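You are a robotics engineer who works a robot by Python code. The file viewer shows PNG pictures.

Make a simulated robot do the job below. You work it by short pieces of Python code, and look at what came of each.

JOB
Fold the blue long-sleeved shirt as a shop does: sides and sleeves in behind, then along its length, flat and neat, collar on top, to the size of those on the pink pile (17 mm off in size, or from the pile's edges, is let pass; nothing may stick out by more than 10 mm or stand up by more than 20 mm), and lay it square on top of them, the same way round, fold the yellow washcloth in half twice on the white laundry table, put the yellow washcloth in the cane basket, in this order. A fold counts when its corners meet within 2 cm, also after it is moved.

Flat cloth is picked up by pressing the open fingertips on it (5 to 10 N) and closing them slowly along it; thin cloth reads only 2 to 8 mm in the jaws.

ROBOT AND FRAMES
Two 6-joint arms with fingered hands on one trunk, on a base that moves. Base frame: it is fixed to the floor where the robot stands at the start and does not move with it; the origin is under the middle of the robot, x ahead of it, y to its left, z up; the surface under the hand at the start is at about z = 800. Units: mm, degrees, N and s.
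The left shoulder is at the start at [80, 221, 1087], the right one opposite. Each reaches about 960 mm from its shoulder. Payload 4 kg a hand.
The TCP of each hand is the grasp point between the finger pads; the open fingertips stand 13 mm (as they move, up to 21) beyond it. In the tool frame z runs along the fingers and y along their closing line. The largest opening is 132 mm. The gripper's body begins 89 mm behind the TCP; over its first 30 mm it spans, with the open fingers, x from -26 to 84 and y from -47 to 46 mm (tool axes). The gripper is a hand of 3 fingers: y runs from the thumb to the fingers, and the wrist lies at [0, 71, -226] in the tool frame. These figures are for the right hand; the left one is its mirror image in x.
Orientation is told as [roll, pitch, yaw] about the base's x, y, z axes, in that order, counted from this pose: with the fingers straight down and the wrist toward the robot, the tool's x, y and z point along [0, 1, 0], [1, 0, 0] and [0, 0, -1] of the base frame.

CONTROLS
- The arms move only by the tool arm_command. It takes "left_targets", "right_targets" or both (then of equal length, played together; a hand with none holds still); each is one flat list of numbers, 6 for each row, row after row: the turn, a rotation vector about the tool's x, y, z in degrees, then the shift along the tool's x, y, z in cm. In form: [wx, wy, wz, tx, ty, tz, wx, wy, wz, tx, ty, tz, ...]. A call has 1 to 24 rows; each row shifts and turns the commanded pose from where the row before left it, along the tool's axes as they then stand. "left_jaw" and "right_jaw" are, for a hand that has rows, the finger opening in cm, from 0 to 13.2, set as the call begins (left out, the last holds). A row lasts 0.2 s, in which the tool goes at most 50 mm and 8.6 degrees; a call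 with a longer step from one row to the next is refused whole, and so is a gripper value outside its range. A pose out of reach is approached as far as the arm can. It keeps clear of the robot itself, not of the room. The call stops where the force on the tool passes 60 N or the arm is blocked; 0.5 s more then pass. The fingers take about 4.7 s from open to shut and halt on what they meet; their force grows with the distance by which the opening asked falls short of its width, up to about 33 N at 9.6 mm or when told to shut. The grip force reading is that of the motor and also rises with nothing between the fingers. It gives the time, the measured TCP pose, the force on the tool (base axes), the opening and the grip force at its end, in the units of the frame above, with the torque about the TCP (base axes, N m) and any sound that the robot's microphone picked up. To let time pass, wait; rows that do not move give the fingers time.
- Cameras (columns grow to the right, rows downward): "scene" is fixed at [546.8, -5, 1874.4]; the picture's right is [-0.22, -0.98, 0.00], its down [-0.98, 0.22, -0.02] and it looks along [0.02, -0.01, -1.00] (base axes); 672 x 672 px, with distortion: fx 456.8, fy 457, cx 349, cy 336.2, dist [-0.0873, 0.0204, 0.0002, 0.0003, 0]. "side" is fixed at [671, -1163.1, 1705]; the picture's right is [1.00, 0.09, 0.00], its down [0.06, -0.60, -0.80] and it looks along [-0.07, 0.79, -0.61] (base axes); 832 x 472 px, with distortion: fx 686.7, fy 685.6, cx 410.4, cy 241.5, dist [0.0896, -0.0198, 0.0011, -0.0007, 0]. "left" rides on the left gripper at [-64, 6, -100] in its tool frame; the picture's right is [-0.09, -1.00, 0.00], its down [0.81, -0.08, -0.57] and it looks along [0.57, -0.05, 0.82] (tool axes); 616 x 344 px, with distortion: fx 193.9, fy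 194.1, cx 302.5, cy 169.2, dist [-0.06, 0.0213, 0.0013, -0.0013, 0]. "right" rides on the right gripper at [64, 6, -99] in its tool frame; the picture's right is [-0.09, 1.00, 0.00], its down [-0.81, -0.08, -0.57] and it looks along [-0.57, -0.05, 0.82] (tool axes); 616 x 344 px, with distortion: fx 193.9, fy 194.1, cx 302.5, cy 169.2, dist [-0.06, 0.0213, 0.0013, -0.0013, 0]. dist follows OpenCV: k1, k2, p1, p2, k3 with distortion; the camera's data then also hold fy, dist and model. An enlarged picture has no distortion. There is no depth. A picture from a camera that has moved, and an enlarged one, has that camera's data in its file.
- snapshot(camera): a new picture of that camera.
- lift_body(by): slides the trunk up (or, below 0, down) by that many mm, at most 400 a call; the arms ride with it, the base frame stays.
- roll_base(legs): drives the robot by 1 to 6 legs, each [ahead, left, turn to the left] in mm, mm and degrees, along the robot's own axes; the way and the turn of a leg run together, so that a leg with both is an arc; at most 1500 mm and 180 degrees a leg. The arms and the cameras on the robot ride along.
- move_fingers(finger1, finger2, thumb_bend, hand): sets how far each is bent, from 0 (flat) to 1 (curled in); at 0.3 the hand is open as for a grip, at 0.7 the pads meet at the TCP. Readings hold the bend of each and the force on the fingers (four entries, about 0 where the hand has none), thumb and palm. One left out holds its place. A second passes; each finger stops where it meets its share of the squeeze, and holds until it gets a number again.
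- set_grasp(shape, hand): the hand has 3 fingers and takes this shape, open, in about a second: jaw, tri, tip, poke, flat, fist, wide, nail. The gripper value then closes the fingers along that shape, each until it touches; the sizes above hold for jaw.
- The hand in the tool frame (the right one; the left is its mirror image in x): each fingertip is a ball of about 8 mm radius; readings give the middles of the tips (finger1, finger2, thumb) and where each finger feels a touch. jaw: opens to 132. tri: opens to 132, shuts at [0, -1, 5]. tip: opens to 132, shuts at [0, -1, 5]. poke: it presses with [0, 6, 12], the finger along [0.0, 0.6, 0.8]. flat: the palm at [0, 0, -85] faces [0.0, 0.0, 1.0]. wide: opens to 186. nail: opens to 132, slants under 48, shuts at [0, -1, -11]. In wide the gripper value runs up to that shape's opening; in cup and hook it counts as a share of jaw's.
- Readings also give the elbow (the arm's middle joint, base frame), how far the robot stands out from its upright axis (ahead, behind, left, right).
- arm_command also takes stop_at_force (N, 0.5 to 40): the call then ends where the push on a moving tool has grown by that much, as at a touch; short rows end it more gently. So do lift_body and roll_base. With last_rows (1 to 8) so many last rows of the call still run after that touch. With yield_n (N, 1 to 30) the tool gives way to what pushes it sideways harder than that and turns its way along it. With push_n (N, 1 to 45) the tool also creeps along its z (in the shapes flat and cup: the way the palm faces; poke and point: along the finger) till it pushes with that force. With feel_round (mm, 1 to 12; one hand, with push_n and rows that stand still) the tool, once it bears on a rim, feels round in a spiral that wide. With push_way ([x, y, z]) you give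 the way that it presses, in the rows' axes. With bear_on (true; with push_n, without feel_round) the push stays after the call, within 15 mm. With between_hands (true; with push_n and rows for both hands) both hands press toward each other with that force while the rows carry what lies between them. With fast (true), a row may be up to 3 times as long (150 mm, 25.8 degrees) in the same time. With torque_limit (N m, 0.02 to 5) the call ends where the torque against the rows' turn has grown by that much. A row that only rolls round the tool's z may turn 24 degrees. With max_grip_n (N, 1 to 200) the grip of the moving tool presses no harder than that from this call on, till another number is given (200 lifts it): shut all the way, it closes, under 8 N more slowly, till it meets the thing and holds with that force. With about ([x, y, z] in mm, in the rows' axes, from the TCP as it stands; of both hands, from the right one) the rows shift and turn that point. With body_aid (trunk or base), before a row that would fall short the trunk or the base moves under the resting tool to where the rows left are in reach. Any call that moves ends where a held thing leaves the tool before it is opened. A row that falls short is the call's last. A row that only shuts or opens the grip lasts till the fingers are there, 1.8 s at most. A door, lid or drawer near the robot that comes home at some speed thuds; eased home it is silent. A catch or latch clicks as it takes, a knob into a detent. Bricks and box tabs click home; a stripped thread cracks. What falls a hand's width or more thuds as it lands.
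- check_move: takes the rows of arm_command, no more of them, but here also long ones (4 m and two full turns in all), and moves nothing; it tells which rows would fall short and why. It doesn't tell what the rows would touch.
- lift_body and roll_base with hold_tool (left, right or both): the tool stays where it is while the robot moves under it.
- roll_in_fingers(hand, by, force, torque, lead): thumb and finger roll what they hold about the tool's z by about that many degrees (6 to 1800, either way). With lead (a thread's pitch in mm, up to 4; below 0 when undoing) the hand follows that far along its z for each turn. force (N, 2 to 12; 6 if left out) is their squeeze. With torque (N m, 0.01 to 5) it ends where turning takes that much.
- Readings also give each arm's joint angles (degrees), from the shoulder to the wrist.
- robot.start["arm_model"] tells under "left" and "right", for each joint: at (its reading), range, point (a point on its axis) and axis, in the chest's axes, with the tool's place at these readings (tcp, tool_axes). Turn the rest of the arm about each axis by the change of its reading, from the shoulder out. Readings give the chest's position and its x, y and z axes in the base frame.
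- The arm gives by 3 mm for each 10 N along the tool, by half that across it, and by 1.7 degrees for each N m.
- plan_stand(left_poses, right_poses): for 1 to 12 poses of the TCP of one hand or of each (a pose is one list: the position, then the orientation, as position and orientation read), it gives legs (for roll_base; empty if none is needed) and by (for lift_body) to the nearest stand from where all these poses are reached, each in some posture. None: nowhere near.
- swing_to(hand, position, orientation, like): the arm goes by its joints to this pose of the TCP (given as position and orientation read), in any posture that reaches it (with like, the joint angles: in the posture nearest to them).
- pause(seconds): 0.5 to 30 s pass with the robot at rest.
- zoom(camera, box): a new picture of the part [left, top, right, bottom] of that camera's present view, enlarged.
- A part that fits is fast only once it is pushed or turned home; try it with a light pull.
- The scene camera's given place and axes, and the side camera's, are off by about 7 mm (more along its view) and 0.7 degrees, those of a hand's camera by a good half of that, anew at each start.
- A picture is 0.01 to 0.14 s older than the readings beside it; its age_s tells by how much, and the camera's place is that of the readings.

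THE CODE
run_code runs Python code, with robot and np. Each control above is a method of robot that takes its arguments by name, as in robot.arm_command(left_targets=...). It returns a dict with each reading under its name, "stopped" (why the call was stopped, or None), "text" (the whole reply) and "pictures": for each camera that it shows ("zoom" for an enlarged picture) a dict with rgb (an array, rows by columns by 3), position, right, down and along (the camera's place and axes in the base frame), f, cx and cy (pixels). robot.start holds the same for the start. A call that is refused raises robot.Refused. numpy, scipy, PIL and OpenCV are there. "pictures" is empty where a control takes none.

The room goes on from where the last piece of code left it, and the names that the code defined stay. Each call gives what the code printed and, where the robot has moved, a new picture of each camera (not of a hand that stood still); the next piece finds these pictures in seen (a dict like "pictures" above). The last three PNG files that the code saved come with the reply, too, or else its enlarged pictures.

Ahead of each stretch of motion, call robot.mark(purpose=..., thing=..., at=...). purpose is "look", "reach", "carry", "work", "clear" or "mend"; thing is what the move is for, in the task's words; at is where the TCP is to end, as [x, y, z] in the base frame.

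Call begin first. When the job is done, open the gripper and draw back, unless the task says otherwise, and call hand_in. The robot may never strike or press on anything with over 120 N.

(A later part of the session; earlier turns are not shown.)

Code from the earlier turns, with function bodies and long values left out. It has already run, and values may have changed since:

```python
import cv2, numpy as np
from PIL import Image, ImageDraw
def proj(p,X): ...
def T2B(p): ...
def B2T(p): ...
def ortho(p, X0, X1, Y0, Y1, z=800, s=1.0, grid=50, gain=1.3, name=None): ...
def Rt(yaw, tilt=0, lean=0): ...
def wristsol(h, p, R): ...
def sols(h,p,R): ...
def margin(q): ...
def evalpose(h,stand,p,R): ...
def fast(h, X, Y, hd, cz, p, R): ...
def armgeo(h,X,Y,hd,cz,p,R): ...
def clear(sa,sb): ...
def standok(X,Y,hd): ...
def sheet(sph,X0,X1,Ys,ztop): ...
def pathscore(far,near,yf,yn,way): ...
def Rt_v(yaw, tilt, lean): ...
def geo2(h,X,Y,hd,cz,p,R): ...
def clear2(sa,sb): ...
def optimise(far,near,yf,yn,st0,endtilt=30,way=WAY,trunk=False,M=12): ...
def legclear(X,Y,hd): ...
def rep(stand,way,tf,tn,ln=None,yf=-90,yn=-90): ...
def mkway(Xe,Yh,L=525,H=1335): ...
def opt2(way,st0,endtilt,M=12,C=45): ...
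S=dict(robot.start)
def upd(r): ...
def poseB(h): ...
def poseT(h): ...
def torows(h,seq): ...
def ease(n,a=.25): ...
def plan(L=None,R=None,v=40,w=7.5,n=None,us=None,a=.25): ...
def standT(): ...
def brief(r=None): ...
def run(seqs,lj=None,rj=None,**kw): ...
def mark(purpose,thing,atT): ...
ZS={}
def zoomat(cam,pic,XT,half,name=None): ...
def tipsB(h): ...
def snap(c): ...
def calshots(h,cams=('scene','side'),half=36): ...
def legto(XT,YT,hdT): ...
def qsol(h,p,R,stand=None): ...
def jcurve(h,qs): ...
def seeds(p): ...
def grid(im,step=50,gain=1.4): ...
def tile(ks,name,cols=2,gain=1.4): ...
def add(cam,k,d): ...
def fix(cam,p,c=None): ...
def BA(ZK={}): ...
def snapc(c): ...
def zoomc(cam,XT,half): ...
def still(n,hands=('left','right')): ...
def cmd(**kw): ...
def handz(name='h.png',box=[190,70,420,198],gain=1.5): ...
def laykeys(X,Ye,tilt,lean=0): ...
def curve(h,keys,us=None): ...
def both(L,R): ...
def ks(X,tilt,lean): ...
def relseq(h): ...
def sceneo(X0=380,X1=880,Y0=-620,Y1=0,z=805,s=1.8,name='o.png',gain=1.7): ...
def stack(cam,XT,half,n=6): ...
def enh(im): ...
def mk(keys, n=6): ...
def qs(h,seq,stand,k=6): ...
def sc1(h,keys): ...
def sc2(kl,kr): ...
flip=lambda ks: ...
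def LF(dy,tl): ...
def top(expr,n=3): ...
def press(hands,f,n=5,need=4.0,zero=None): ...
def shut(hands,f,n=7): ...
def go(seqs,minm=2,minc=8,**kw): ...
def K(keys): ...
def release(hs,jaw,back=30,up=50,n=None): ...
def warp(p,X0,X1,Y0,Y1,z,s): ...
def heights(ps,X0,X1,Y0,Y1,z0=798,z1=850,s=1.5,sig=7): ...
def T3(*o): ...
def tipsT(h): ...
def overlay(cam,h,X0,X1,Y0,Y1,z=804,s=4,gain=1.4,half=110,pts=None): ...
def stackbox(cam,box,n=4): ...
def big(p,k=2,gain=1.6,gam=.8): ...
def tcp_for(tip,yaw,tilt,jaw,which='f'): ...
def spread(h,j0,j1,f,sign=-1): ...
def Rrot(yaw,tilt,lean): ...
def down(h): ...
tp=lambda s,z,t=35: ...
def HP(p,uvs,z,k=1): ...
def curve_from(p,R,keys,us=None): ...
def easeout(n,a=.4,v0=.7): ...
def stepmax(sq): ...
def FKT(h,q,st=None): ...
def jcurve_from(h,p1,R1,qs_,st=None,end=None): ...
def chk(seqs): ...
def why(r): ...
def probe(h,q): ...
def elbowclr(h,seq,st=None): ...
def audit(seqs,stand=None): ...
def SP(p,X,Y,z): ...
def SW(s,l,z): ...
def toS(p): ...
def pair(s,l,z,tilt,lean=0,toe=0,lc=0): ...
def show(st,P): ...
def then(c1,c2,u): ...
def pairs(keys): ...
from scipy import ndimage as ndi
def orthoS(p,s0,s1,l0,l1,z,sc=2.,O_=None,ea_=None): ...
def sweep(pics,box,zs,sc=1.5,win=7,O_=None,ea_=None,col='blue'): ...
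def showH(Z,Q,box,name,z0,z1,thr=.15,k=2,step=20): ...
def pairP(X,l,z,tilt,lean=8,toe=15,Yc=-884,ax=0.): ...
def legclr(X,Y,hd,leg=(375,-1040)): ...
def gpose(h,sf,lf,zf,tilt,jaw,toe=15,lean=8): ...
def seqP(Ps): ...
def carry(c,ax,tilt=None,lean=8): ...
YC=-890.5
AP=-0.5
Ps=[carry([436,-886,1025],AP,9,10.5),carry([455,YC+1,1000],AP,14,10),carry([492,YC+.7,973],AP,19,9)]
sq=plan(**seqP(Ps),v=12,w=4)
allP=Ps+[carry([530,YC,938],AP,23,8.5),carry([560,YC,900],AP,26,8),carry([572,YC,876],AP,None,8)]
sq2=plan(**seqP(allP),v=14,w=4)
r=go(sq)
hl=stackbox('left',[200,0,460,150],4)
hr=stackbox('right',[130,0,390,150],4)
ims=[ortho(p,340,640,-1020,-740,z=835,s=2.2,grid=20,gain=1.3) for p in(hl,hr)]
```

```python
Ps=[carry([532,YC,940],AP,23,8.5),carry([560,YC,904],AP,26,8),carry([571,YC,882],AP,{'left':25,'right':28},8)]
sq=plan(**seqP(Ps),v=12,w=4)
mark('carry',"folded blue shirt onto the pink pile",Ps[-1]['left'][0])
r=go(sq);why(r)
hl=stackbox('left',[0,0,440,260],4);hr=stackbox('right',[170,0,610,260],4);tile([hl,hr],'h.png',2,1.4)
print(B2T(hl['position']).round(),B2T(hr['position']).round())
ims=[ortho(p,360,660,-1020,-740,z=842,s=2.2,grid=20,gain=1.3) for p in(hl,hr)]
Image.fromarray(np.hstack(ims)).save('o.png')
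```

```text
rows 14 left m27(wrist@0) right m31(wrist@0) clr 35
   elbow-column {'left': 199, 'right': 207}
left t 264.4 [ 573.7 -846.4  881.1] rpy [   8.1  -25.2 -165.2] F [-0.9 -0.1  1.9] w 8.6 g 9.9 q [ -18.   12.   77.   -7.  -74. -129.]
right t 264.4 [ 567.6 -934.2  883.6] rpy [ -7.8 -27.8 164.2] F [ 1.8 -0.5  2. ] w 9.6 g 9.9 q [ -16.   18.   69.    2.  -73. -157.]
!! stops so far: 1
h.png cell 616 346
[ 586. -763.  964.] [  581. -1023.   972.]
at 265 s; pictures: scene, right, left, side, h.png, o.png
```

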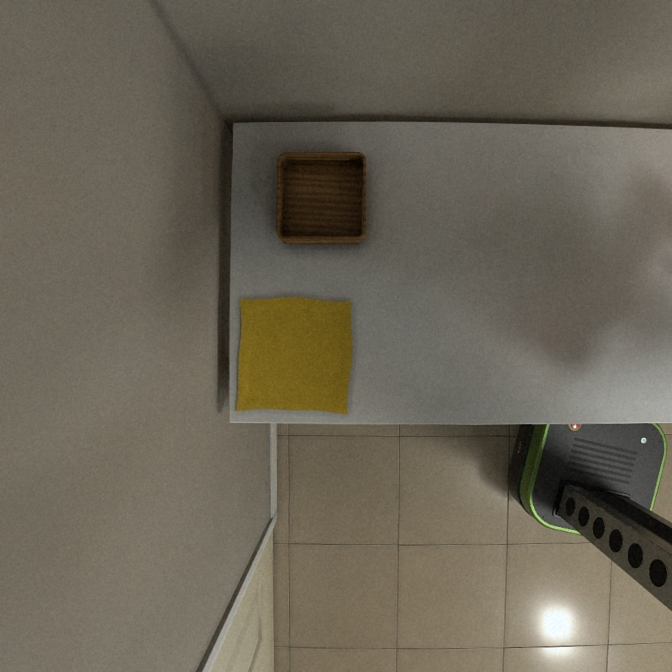

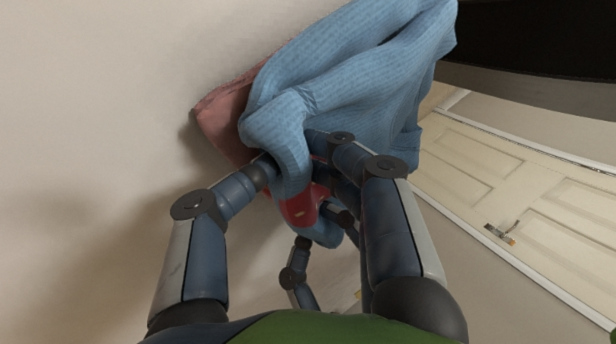

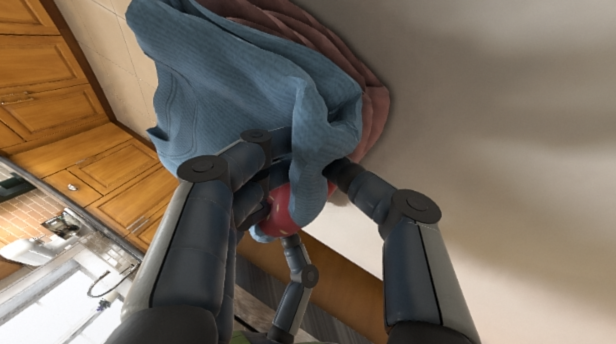

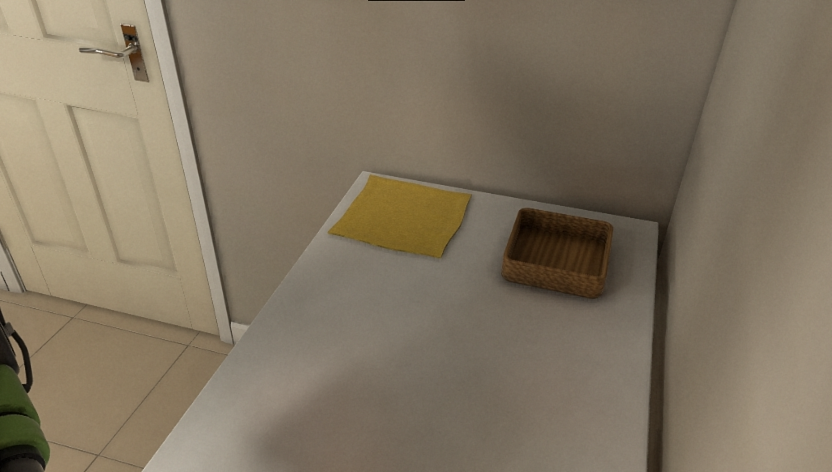

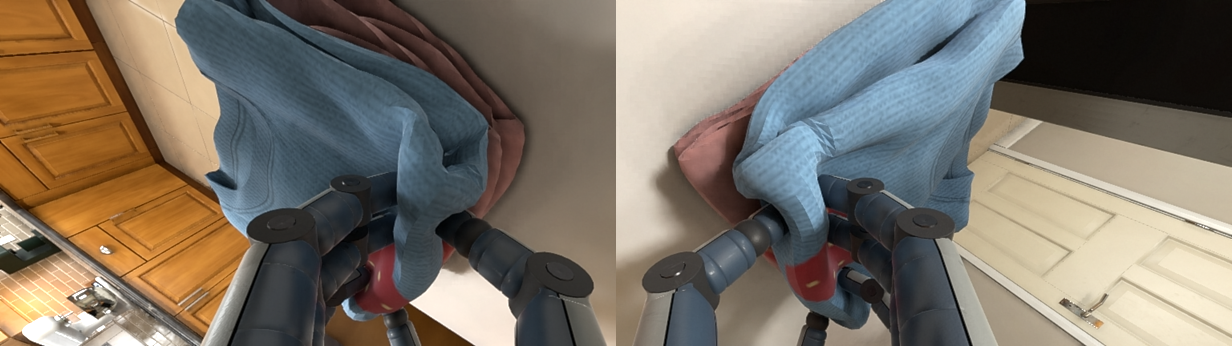

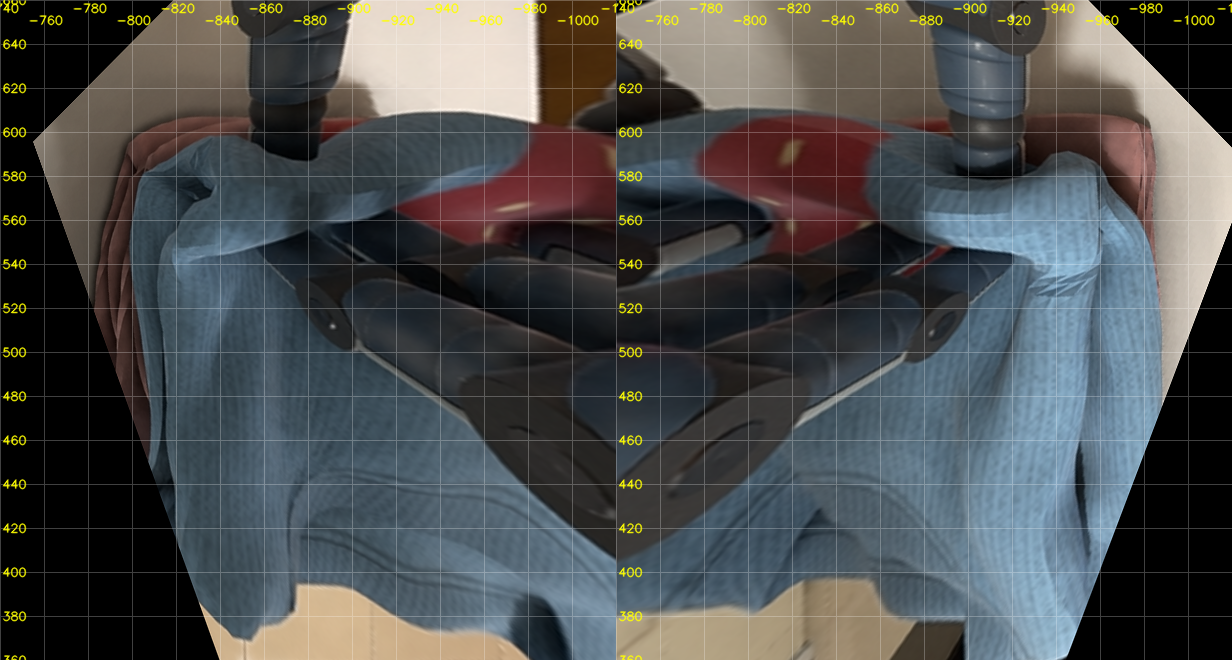

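```python
a=stackbox('left',[110,0,290,190],5);b=stackbox('right',[330,0,490,190],5)
Image.fromarray(np.vstack([big(a,2,1.8),big(b,2,1.4)])).save('h.png');print(a['rgb'].shape)
print('R tip',T3((hl,(206,178)),(hr,(1024-616,58))))
```

```text
(346, 616, 3)
R tip (array([ 410.6, -935. ,  877.6]), np.float64(0.4))
at 265 s; pictures: h.png
```

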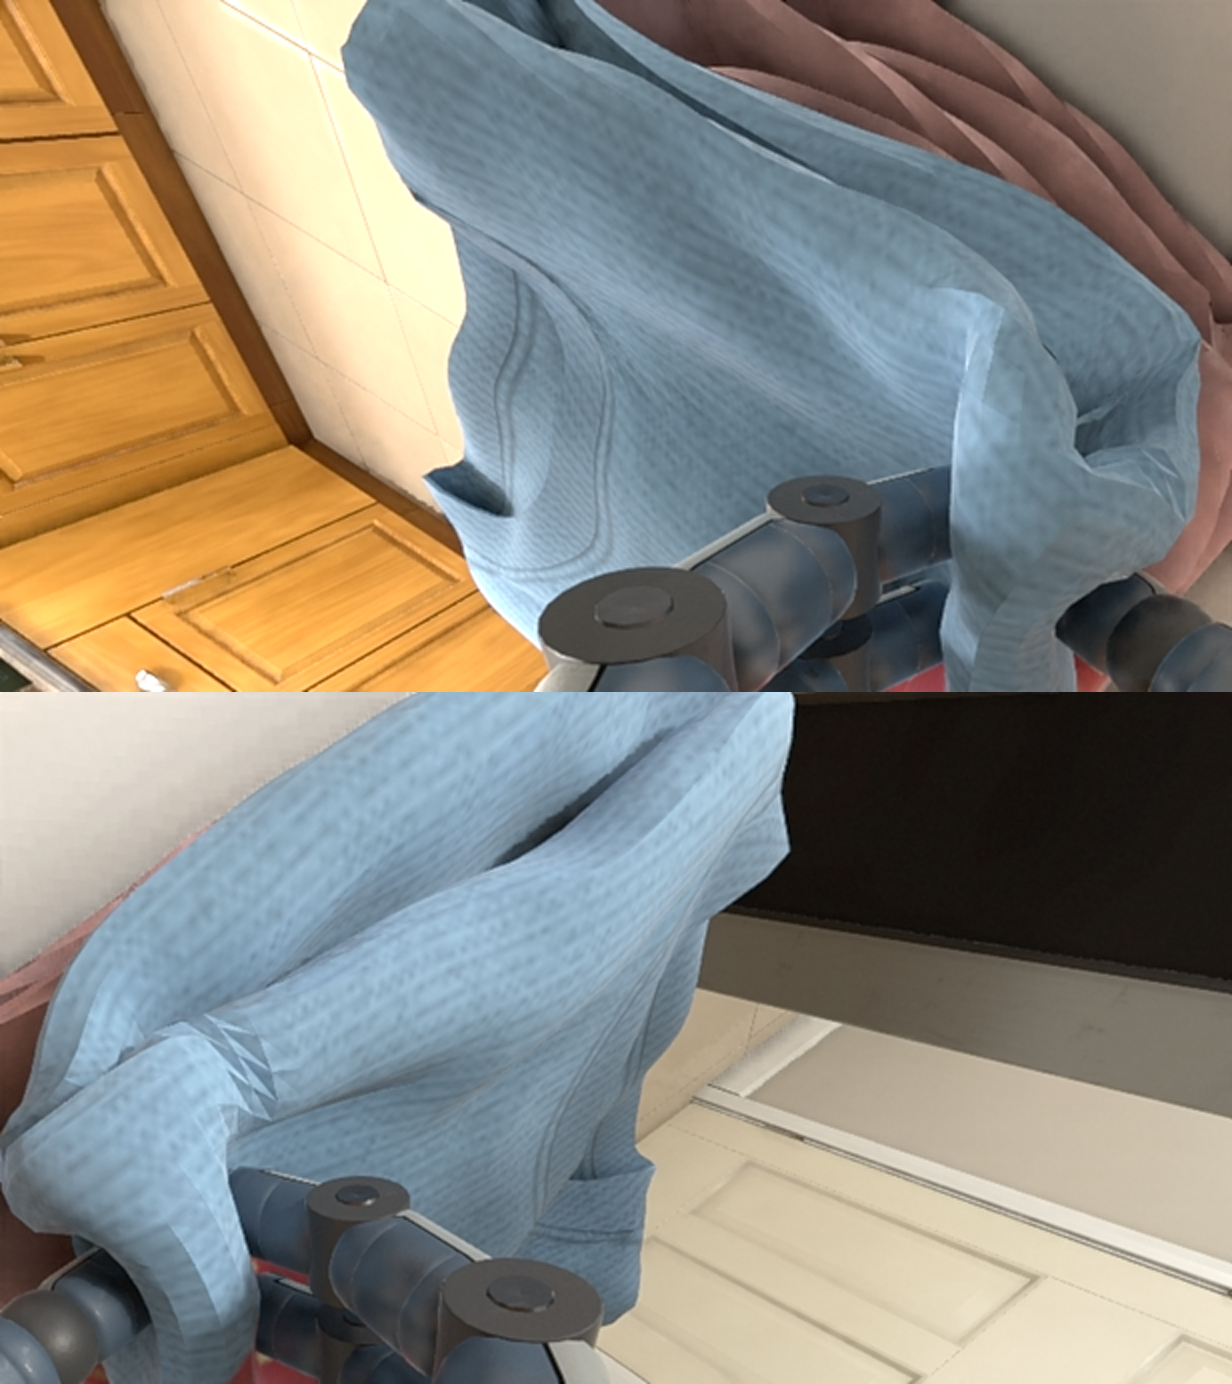

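```python
print('L tip',T3((a,(415/2,198/2)),(b,(655/2,(1165-692)/2))))
Pf=carry([574,YC+4,875],AP,{'left':25,'right':28},8)
mark('carry',"folded blue shirt onto the pink pile",Pf['left'][0])
r=go(plan(**seqP([Pf]),n=3));why(r)
def gposeT(h,F,tilt,jaw,ax=AP,toe=15,lean=8):
    sg=1 if h=='left' else -1;R=Rt(ax+180+sg*toe,tilt,sg*lean)
    return (np.array(F)-R@np.array([0,jaw/2+8,5.]),R)
ws=[12,17,22.5,28,33.5,39,44,48,50]
sq={}
for h in('left','right'):
    t=tipsT(h);F=(t[0]+t[1])/2;zt=t[2][2];print(h,t.round(1));seq=[]
    for i,w in enumerate(ws):
        Fi=F+[0,0,min(i,4)*.5]
        best=min(np.arange(3,40,.25),key=lambda tl:abs((lambda P:(P[0]+P[1]@[0,-w/2-9,4])[2])(gposeT(h,Fi,tl,w))-(zt-.5)))
        seq.append(gposeT(h,Fi,best,w))
    sq[h]=seq
audit(sq);stepmax(sq)
mark('clear',"folded blue shirt",sq['left'][-1][0])
r=go(sq,lj=50,rj=50);why(r)
hl=stackbox('left',[0,0,440,260],4);hr=stackbox('right',[170,0,610,260],4);tile([hl,hr],'h.png',2,1.4)
ims=[ortho(p,360,660,-1020,-740,z=855,s=2.2,grid=20,gain=1.3) for p in(hl,hr)]
Image.fromarray(np.hstack(ims)).save('o.png')
```

```text
L tip (array([ 424.8, -850.7,  868.7]), np.float64(1.4))
rows 3 left m42(wrist@0) right m38(reach@2) clr 37
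   elbow-column {'left': 263, 'right': 300}
left t 265.7 [ 576.  -843.4  874.5] rpy [   8.3  -24.7 -165.9] F [-0.6 -1.8  4.3] w 8.6 g 21.2 q [ -18.   12.   76.   -6.  -72. -130.]
right t 265.7 [ 570.6 -931.5  877.2] rpy [ -7.7 -28.4 164.7] F [ 0.7 -1.5  6.4] w 9.9 g 22.0 q [ -16.   19.   65.    2.  -72. -157.]
!! stops so far: 1
left [[ 560.3 -835.9  872.8]
 [ 566.8 -859.6  876.1]
 [ 586.7 -840.6  866.2]]
right [[ 556.7 -939.   874.9]
 [ 564.1 -916.3  878.8]
 [ 581.7 -934.4  867.6]]
rows 9 left m45(wrist@0) right m47(reach@0) clr 35
   elbow-column {'left': 238, 'right': 261}
left max step 2.7 5.2
right max step 4.1 6.7
rows 9 left m45(wrist@0) right m47(reach@0) clr 35
   elbow-column {'left': 238, 'right': 261}
left t 268.1 [ 595.4 -837.5  875.2] rpy [   7.5   -9.9 -165.3] F [-1.5 -0.3  1.9] w 50.2 g 0.0 q [ -22.    8.   82.  -20.  -65. -123.]
right t 268.1 [ 592.2 -936.2  875.9] rpy [ -8.4 -11.5 164.6] F [-0.5  0.1  2.4] w 49.9 g 0.0 q [ -18.   12.   77.   -4.  -59. -154.]
!! stops so far: 1
h.png cell 616 346
at 269 s; pictures: scene, right, left, side, h.png, o.png
```

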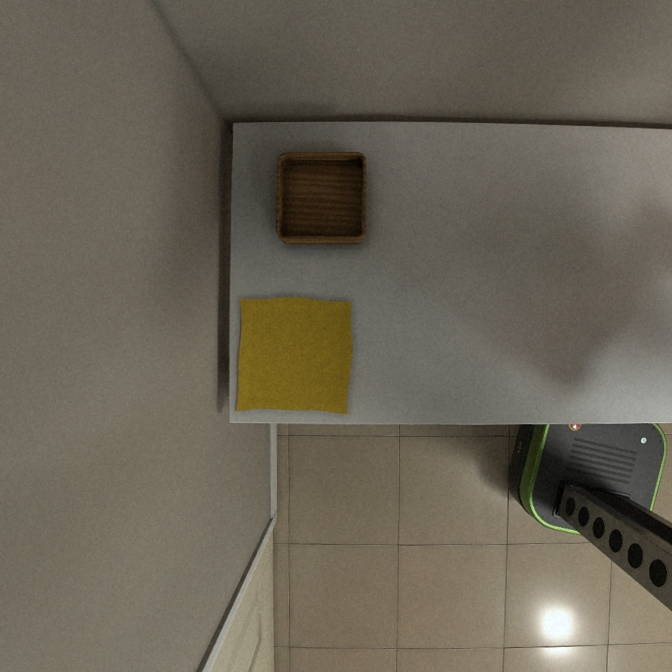

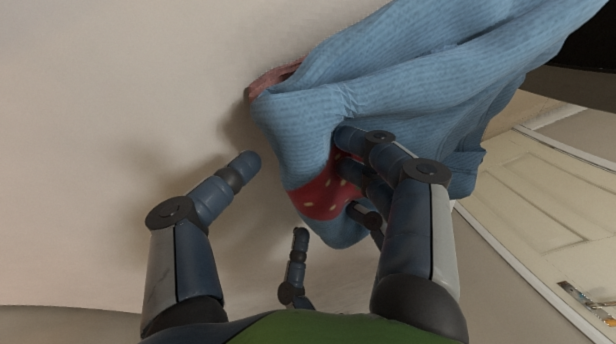

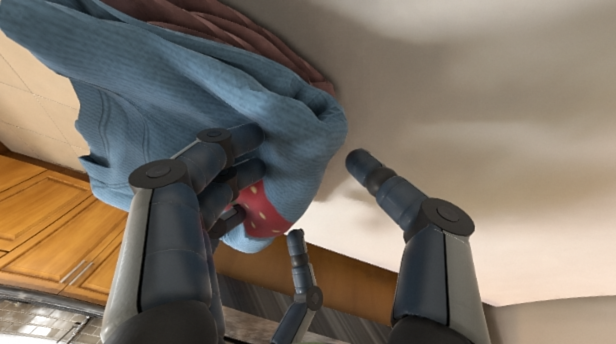

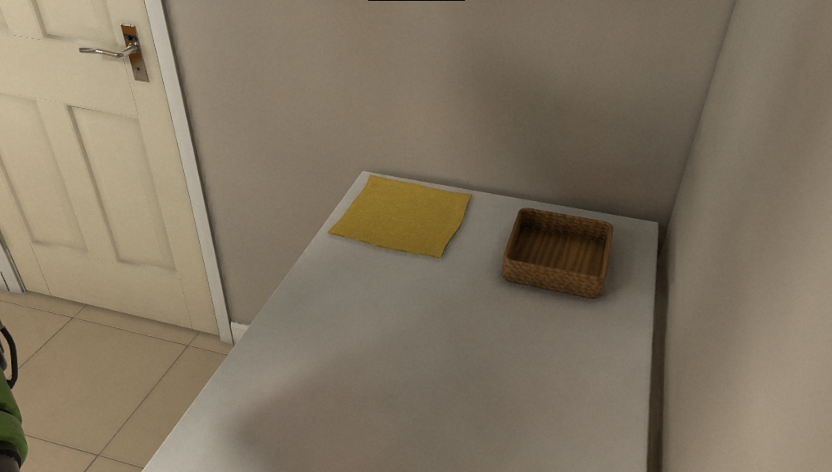

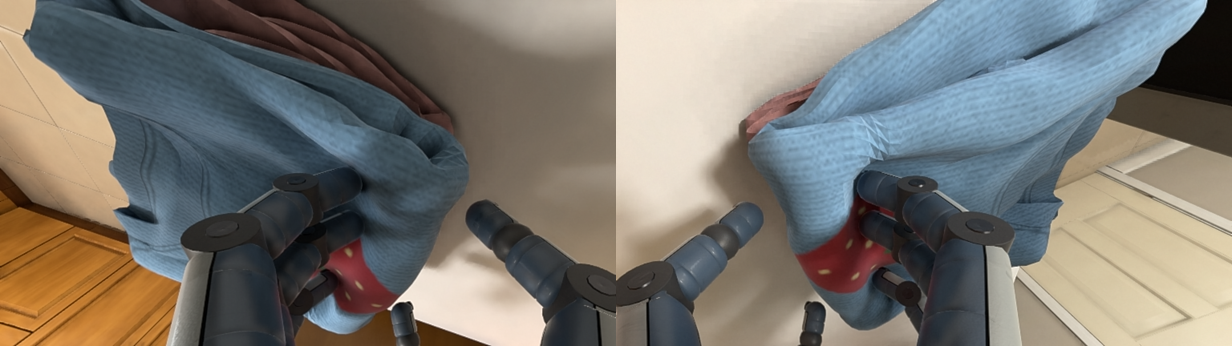

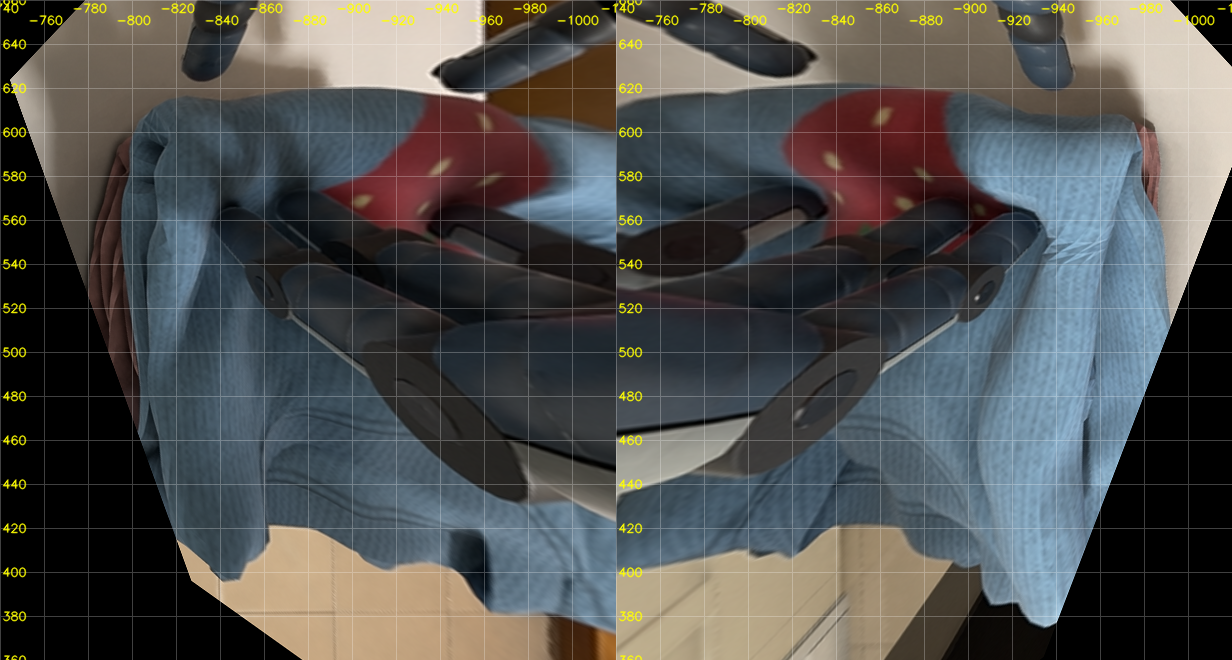

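```python
cur={h:poseT(h) for h in('left','right')}
Pa={h:(cur[h][0]+[0,0,32],cur[h][1]) for h in cur}
Pb={'left':(np.array([560,-812,975.]),Rt(188,8,-4)),'right':(np.array([560,-962,975.]),Rt(168,8,4))}
Pc={'left':(np.array([505,-800,1000.]),Rt(186,4,-12)),'right':(np.array([505,-975,1000.]),Rt(168,4,12))}
for P in(Pb,Pc): show(standT(),P)
```

```text
[[-26, 5, 101, -25, -86, -137], [-22, 7, 99, -14, -77, -161]] m29 clr2 elb [223, 235]
[[-35, 0, 110, -35, -94, -138], [-27, -1, 111, -24, -81, -161]] m21 clr-39 elb [197, 196]
at 269 s; pictures: none, as the robot has not moved
```

```python
Pb={'left':(np.array([572,-828,960.]),Rt(194,8,5)),'right':(np.array([570,-945,960.]),Rt(165,8,-5))}
Pc={'left':(np.array([520,-812,1015.]),Rt(192,4,1)),'right':(np.array([520,-960,1015.]),Rt(166,4,-1))}
for P in(Pb,Pc): show(standT(),P)
sq=plan(**seqP([Pa,Pb,Pc]),v=22)
mark('clear',"folded blue shirt",Pc['left'][0])
r=go(sq);why(r)
hl=stackbox('left',[130,0,470,230],5);hr=stackbox('right',[140,0,480,230],5);tile([hl,hr],'h.png',2,1.4)
print(B2T(hl['position']).round(),B2T(hr['position']).round())
ims=[ortho(p,370,650,-1020,-750,z=862,s=2.3,grid=20,gain=1.3) for p in(hl,hr)]
Image.fromarray(np.hstack(ims)).save('o.png')
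```

```text
[[-24, 4, 100, -22, -80, -128], [-20, 7, 97, -8, -72, -156]] m35 clr32 elb [220, 236]
[[-31, -1, 115, -28, -90, -130], [-21, -1, 114, -13, -79, -158]] m25 clr27 elb [194, 201]
rows 11 left m25(wrist@10) right m33(elb@10) clr 27
   elbow-column {'left': 194, 'right': 201}
left t 271.4 [ 521.6 -811.3 1014.2] rpy [   1.2   -4.2 -167.9] F [0. 0. 1.] w 50.6 g 0.0 q [ -30.   -1.  115.  -28.  -90. -130.]
right t 271.4 [ 519.6 -959.4 1014.5] rpy [ -0.7  -3.5 165.7] F [ 1.2 -0.3  0.1] w 49.9 g 0.0 q [ -22.   -1.  115.  -13.  -80. -158.]
!! stops so far: 1
h.png cell 616 346
[ 509. -746. 1112.] [  501. -1026.  1121.]
at 271 s; pictures: scene, right, left, side, h.png, o.png
```

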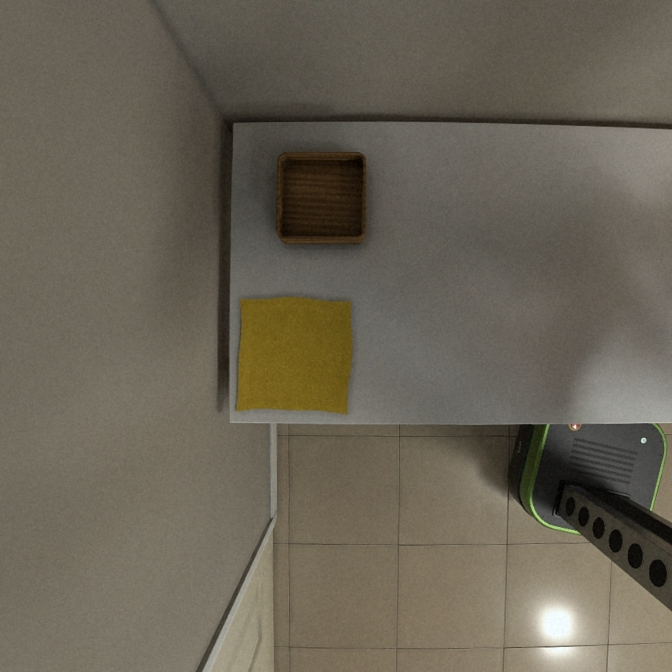

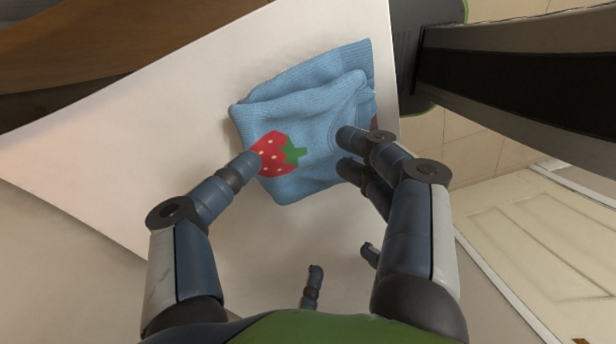

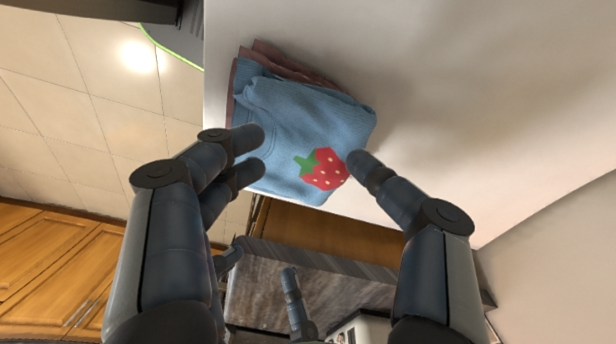

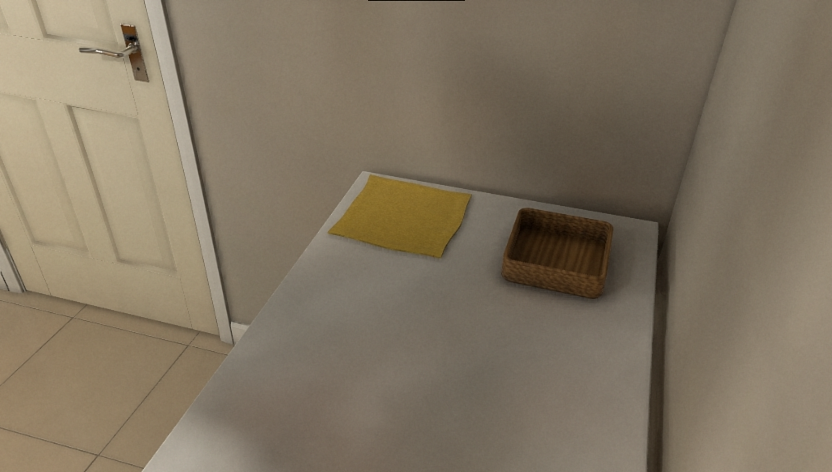

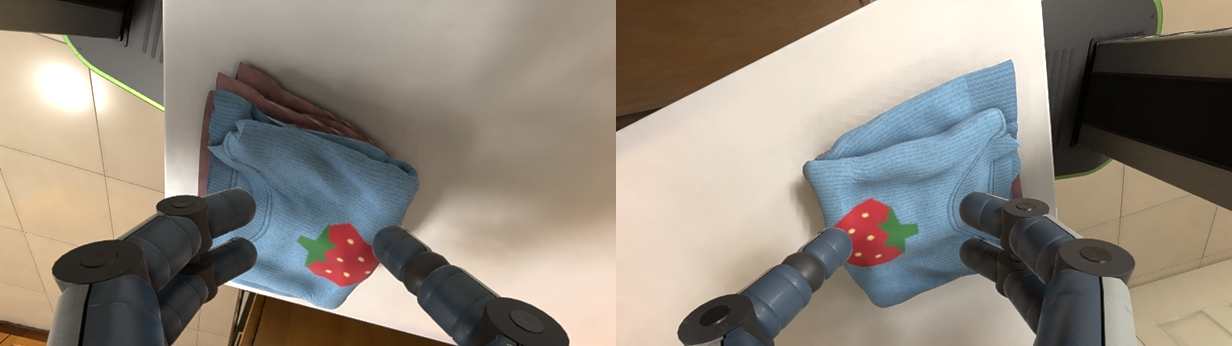

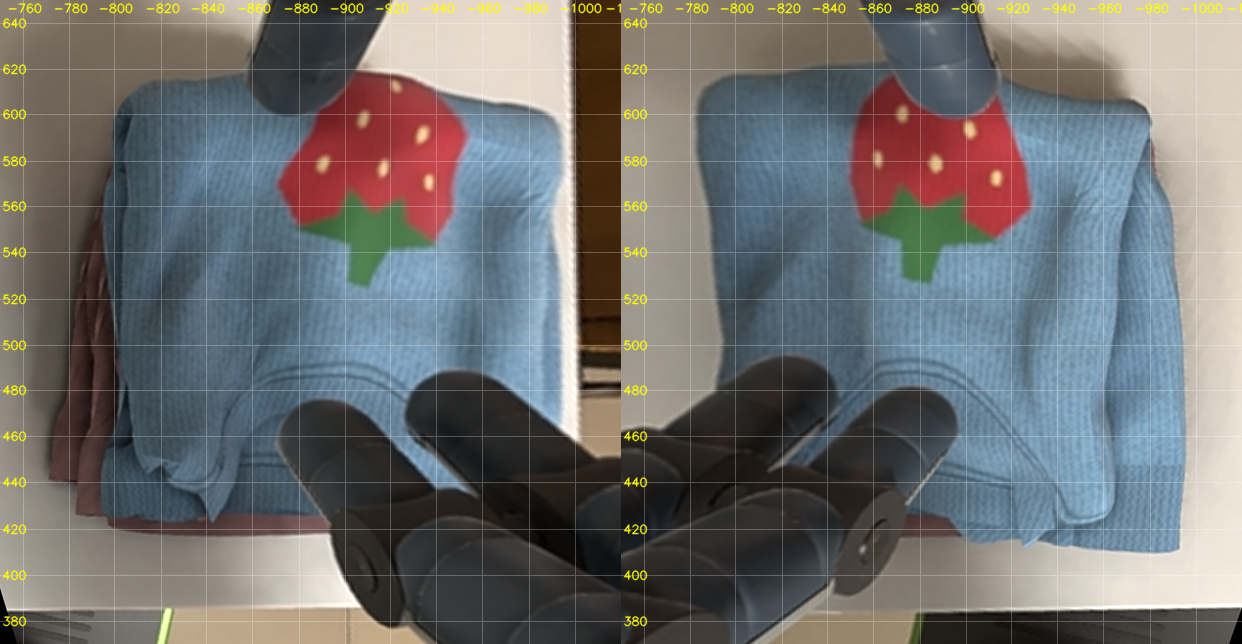

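```python
al=stackbox('left',[210,25,390,215],6);ar=stackbox('right',[215,25,395,215],6);ZS['al1']=al;ZS['ar1']=ar
def OP(p,X,Y,z=862): return proj(p,T2B([X,Y,z]))[0]
def T2(L,R,z=862): return T3((al,OP(al,*L,z)),(ar,OP(ar,*R,z)))
for n_,L,R in[('s1',(578.5,-890.5),(580.5,-861.5)),('s2',(576.5,-917),(578.5,-887)),('s3',(570.5,-936.5),(572.5,-913)),('s4',(598,-908),(600,-872.5)),('s5',(591,-934),(593.5,-902)),('stalk',(525.5,-906),(527,-879)),('neck',(492,-897),(493.5,-877))]: print(n_,T2(L,R))
Image.fromarray(np.vstack([big(al,2,1.6),big(ar,2,1.4)])).save('h.png')
```

```text
s1 (array([ 572.5, -876.8,  885.9]), np.float64(0.6))
s2 (array([ 570.5, -900.3,  886.6]), np.float64(0.6))
s3 (array([ 566.4, -921.6,  881.7]), np.float64(0.7))
s4 (array([ 588.4, -889.6,  890.7]), np.float64(0.6))
s5 (array([ 583.3, -914.6,  888.1]), np.float64(0.8))
stalk (array([ 524.4, -891.7,  884.4]), np.float64(0.4))
neck (array([ 493.6, -886.7,  879. ]), np.float64(0.4))
at 271 s; pictures: h.png
```

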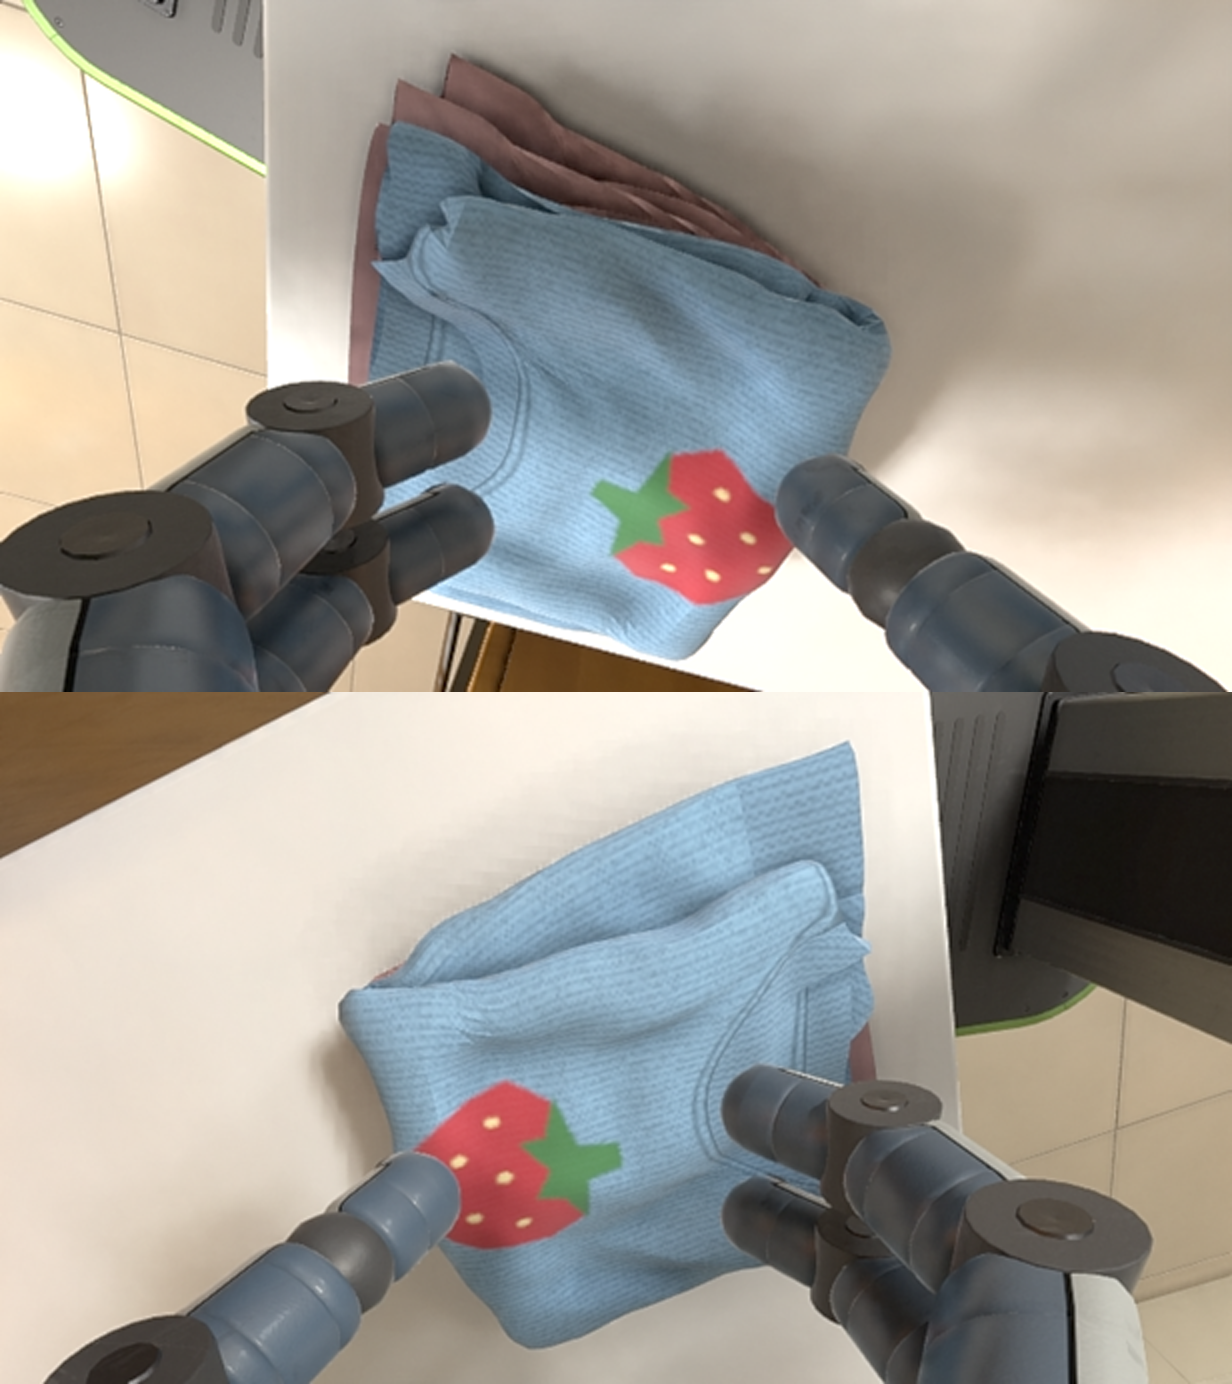

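```python
O0=np.zeros(3);e0=np.array([1.,0,0])
def sweep2(pics,box,zs,sc=1.5,win=6,P1=.035,P2=.5,col='blue'):
    C=[]
    for z in zs:
        F=[];M=[]
        for p in pics:
            im=orthoS(p,*box,z,sc,O0,e0);g=np.log(im.sum(2)+20)
            m=((im[...,2]>im[...,0]*1.22)|((im[...,0]>im[...,1]*1.6))|(im[...,1]>im[...,0]*1.2))&(im.sum(2)>p.get('thr',150)) if col=='blue' else im.sum(2)>30
            g=ndi.gaussian_filter(g,.9*sc)-ndi.gaussian_filter(g,3.5*sc);g=g/np.sqrt(ndi.gaussian_filter(g*g,4*sc)+1e-5)
            F.append(g);M.append(m.astype(float))
        c=0;w=0
        for i in range(len(pics)):
            for j in range(i):
                m=M[i]*M[j];c=c+F[i]*F[j]*m;w=w+m
        C.append(ndi.gaussian_filter(c,win*sc*.5)/(ndi.gaussian_filter(w,win*sc*.5)+.3))
    C=np.array(C);D=-C[:,::3,::3];A=np.zeros_like(D);n=len(zs);pen=np.minimum(P1*np.abs(np.arange(n)[:,None]-np.arange(n)[None])**1.5,P2*4)
    for ax_ in(1,2):
        for sg in(1,-1):
            E=np.moveaxis(D,ax_,0)[::sg];L=np.zeros_like(E);L[0]=E[0]
            for i in range(1,len(E)):
                pr_=L[i-1]-L[i-1].min(0);L[i]=E[i]+(pr_[None]+pen[:,:,None]).min(1)
            A+=np.moveaxis(L[::sg],0,ax_)
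    k=A.argmin(0);Q=np.take_along_axis(-D,k[None],0)[0];return np.array(zs)[k],ndi.gaussian_filter(Q,1.5)
box=(400,630,-1005,-785)
Z,Q=sweep2([al,ar],box,np.arange(835,905,1.))
a=showH(Z,Q,box,None,845,900,.1,k=6,step=15)
Zf=cv2.resize(ndi.gaussian_filter(Z,1),(660,690))
b=np.clip(orthoS(ar,*box,Zf,3,O0,e0)*1.3,0,255).astype(np.uint8)
Image.fromarray(np.hstack([a[:690,:660],b])).save('o.png')
```

```text
at 271 s; pictures: o.png
```

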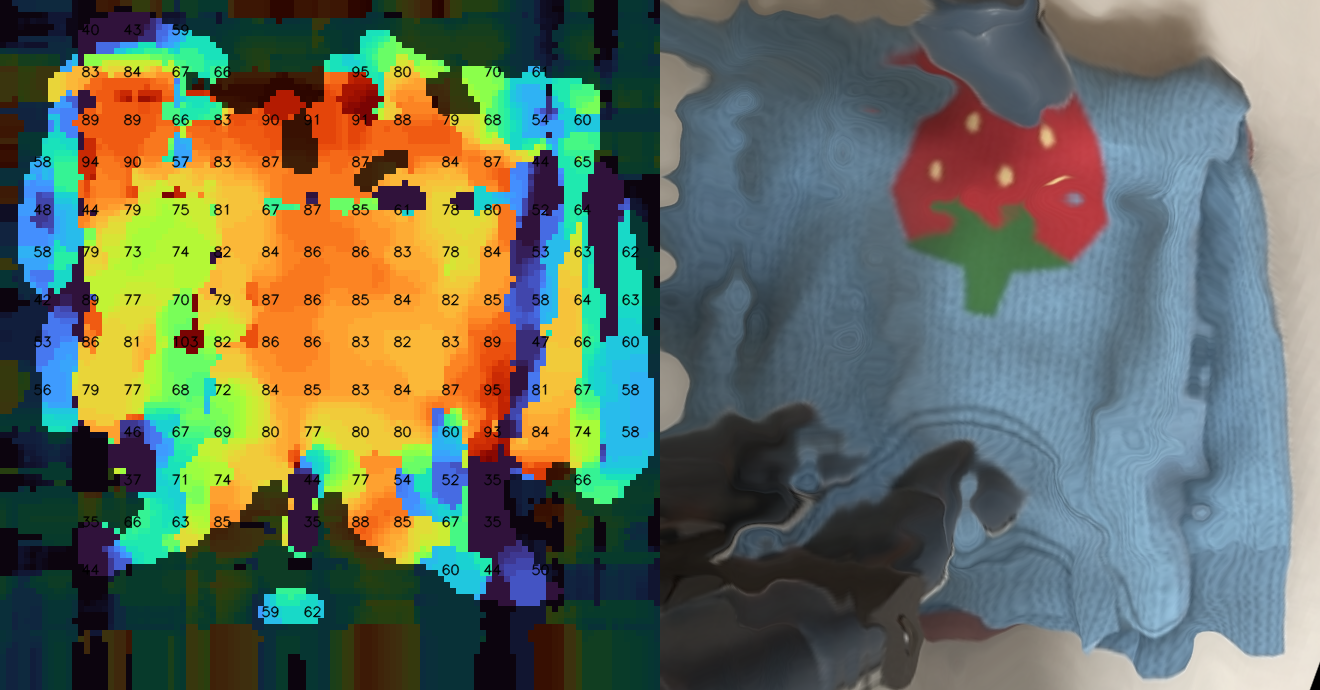

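```python
FG2={'left':np.array([564.5,-847.]),'right':np.array([558.,-922.])}
AG=-2.5
G1={h:gposeT(h,[*FG2[h],876.5],13,44,AG) for h in FG2};G0={h:gposeT(h,[*(FG2[h]+[1,0]),918],12,44,AG) for h in FG2}
for h in FG2:
    p_,R_=G1[h];print(h,'thumb',(p_+R_@[0,-31,4]).round(1))
show(standT(),G1)
sq=plan(**seqP([G0,G1]),v=20);audit(sq)
mark('mend',"folded blue shirt, to square it on the pile",G1['left'][0])
r=go(sq,lj=44,rj=44);why(r)
for h in FG2: print(h,tipsT(h).round(1).tolist(),S[h+'_finger forces'],S[h+'_touch'])
hl=stackbox('left',[150,40,460,260],3);hr=stackbox('right',[150,40,460,260],3);tile([hl,hr],'h.png',2,1.5)
```

```text
left thumb [ 622.7 -834.   863.7]
right thumb [ 614.9 -940.1  863.7]
[[-21, 9, 80, -16, -65, -127], [-19, 12, 76, -6, -60, -151]] m50 clr36 elb [245, 262]
rows 13 left m25(wrist@0) right m33(elb@0) clr 19
   elbow-column {'left': 196, 'right': 201}
rows 13 left m25(wrist@0) right m33(elb@0) clr 19
   elbow-column {'left': 196, 'right': 201}
left t 274.6 [ 593.7 -840.4  874.6] rpy [   8.1  -12.9 -167.8] F [-0.7  0.2  2.1] w 43.2 g 0.1 q [ -21.    8.   80.  -16.  -66. -127.]
right t 274.6 [ 586.9 -931.1  875.4] rpy [ -8.1 -12.9 162.6] F [1.  0.1 3.7] w 44.2 g 0.0 q [ -19.   12.   77.   -6.  -61. -151.]
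!! stops so far: 1
left [[560.6, -835.9, 874.2], [567.4, -859.8, 878.3], [622.1, -835.2, 864.7]] [0.0, 0.0, 0.0, 0.0, 0.0, 0.0] [None, None, [-4.8, -33.6, 14.0]]
right [[554.4, -932.6, 875.4], [561.4, -909.4, 879.1], [615.4, -938.7, 864.3]] [0.1, 0.1, 0.0, 0.0, 0.0, 0.0] [None, None, [4.9, -32.4, 14.7]]
h.png cell 616 346
at 275 s; pictures: scene, right, left, side, h.png
```

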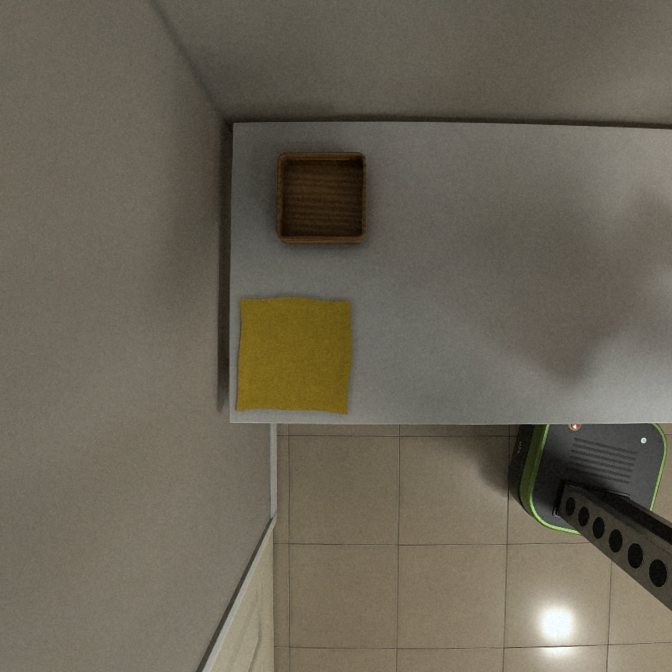

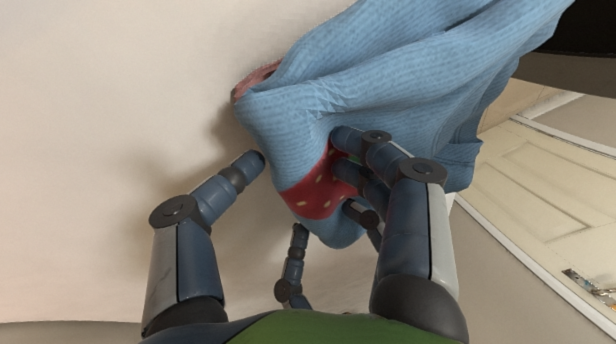

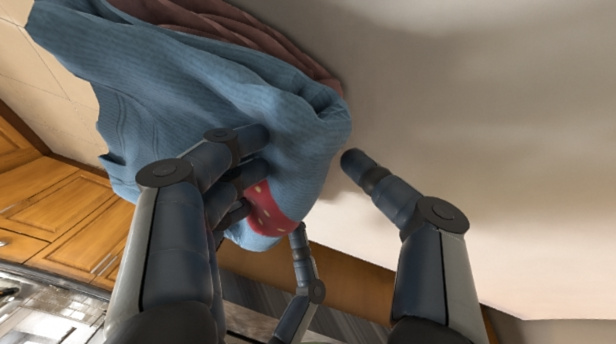

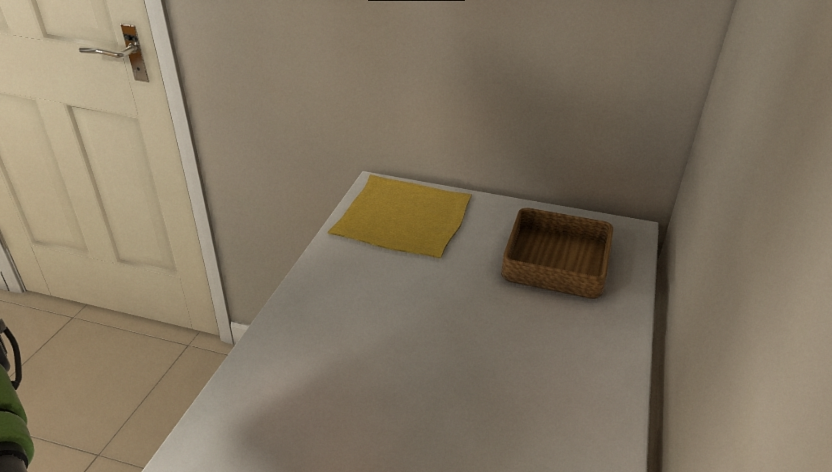

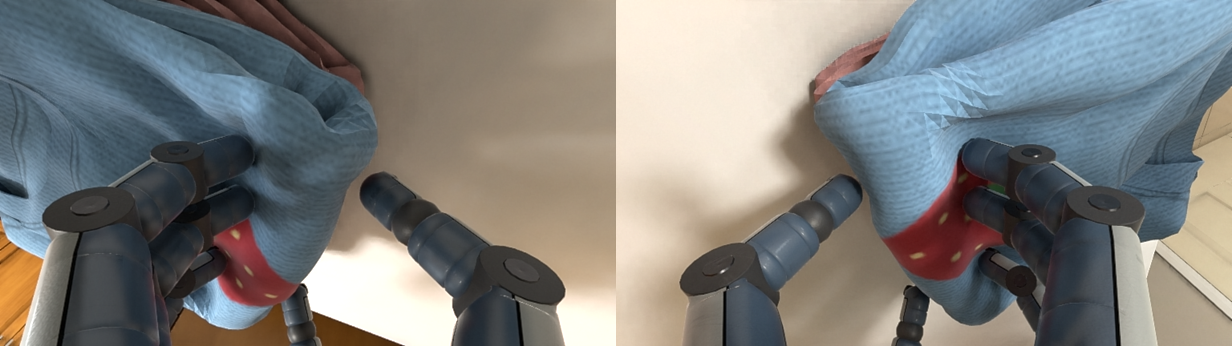

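```python
ws=[40,34.5,29,23.5,18,13,10,9,9]
sq={}
for h,zend in(('left',873.),('right',876.)):
    t=tipsT(h);fm=(t[0]+t[1])/2;seq=[]
    for i,w in enumerate(ws):
        F=np.array([fm[0],fm[1],fm[2]+(zend-fm[2])*min(1,(i+1)/2)])
        best=min(np.arange(5,40,.25),key=lambda tl:abs((lambda P:(P[0]+P[1]@[0,-w/2-9,4])[2])(gposeT(h,F,tl,w,AG))-861.8))
        seq.append(gposeT(h,F,best,w,AG))
    sq[h]=seq
stepmax(sq)
mark('mend',"folded blue shirt, to square it on the pile",sq['left'][-1][0])
r=go(sq,lj=0,rj=0);why(r)
for h in FG2: print(h,tipsT(h).round(1).tolist(),S[h+'_finger forces'])
hl=stackbox('left',[150,40,460,260],3);hr=stackbox('right',[150,40,460,260],3);tile([hl,hr],'h.png',2,1.5)
```

```text
left max step 3.0 3.5
right max step 3.0 4.5
rows 9 left m43(wrist@7) right m25(reach@7) clr 31
   elbow-column {'left': 244, 'right': 271}
left t 277.2 [ 576.3 -843.7  872.1] rpy [   7.9  -27.9 -167.5] F [-1.4 -0.   3.3] w 5.4 g 22.1 q [ -17.   14.   72.   -4.  -73. -133.]
right t 277.2 [ 571.6 -925.8  875.8] rpy [ -7.9 -35.  162.3] F [ 4.3 -0.8  9.3] w 13.4 g 20.3 q [ -16.   24.   56.    4.  -74. -155.]
!! stops so far: 1
left [[562.8, -836.4, 869.5], [568.5, -858.9, 873.3], [586.0, -842.4, 862.1]] [0.0, 0.0, 0.0, 0.1, 0.0, 0.0]
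right [[559.5, -933.5, 871.6], [568.0, -911.9, 876.0], [590.0, -931.3, 858.4]] [0.0, 0.1, 0.0, 0.0, 3.3, 0.0]
h.png cell 616 346
at 278 s; pictures: scene, right, left, side, h.png
```

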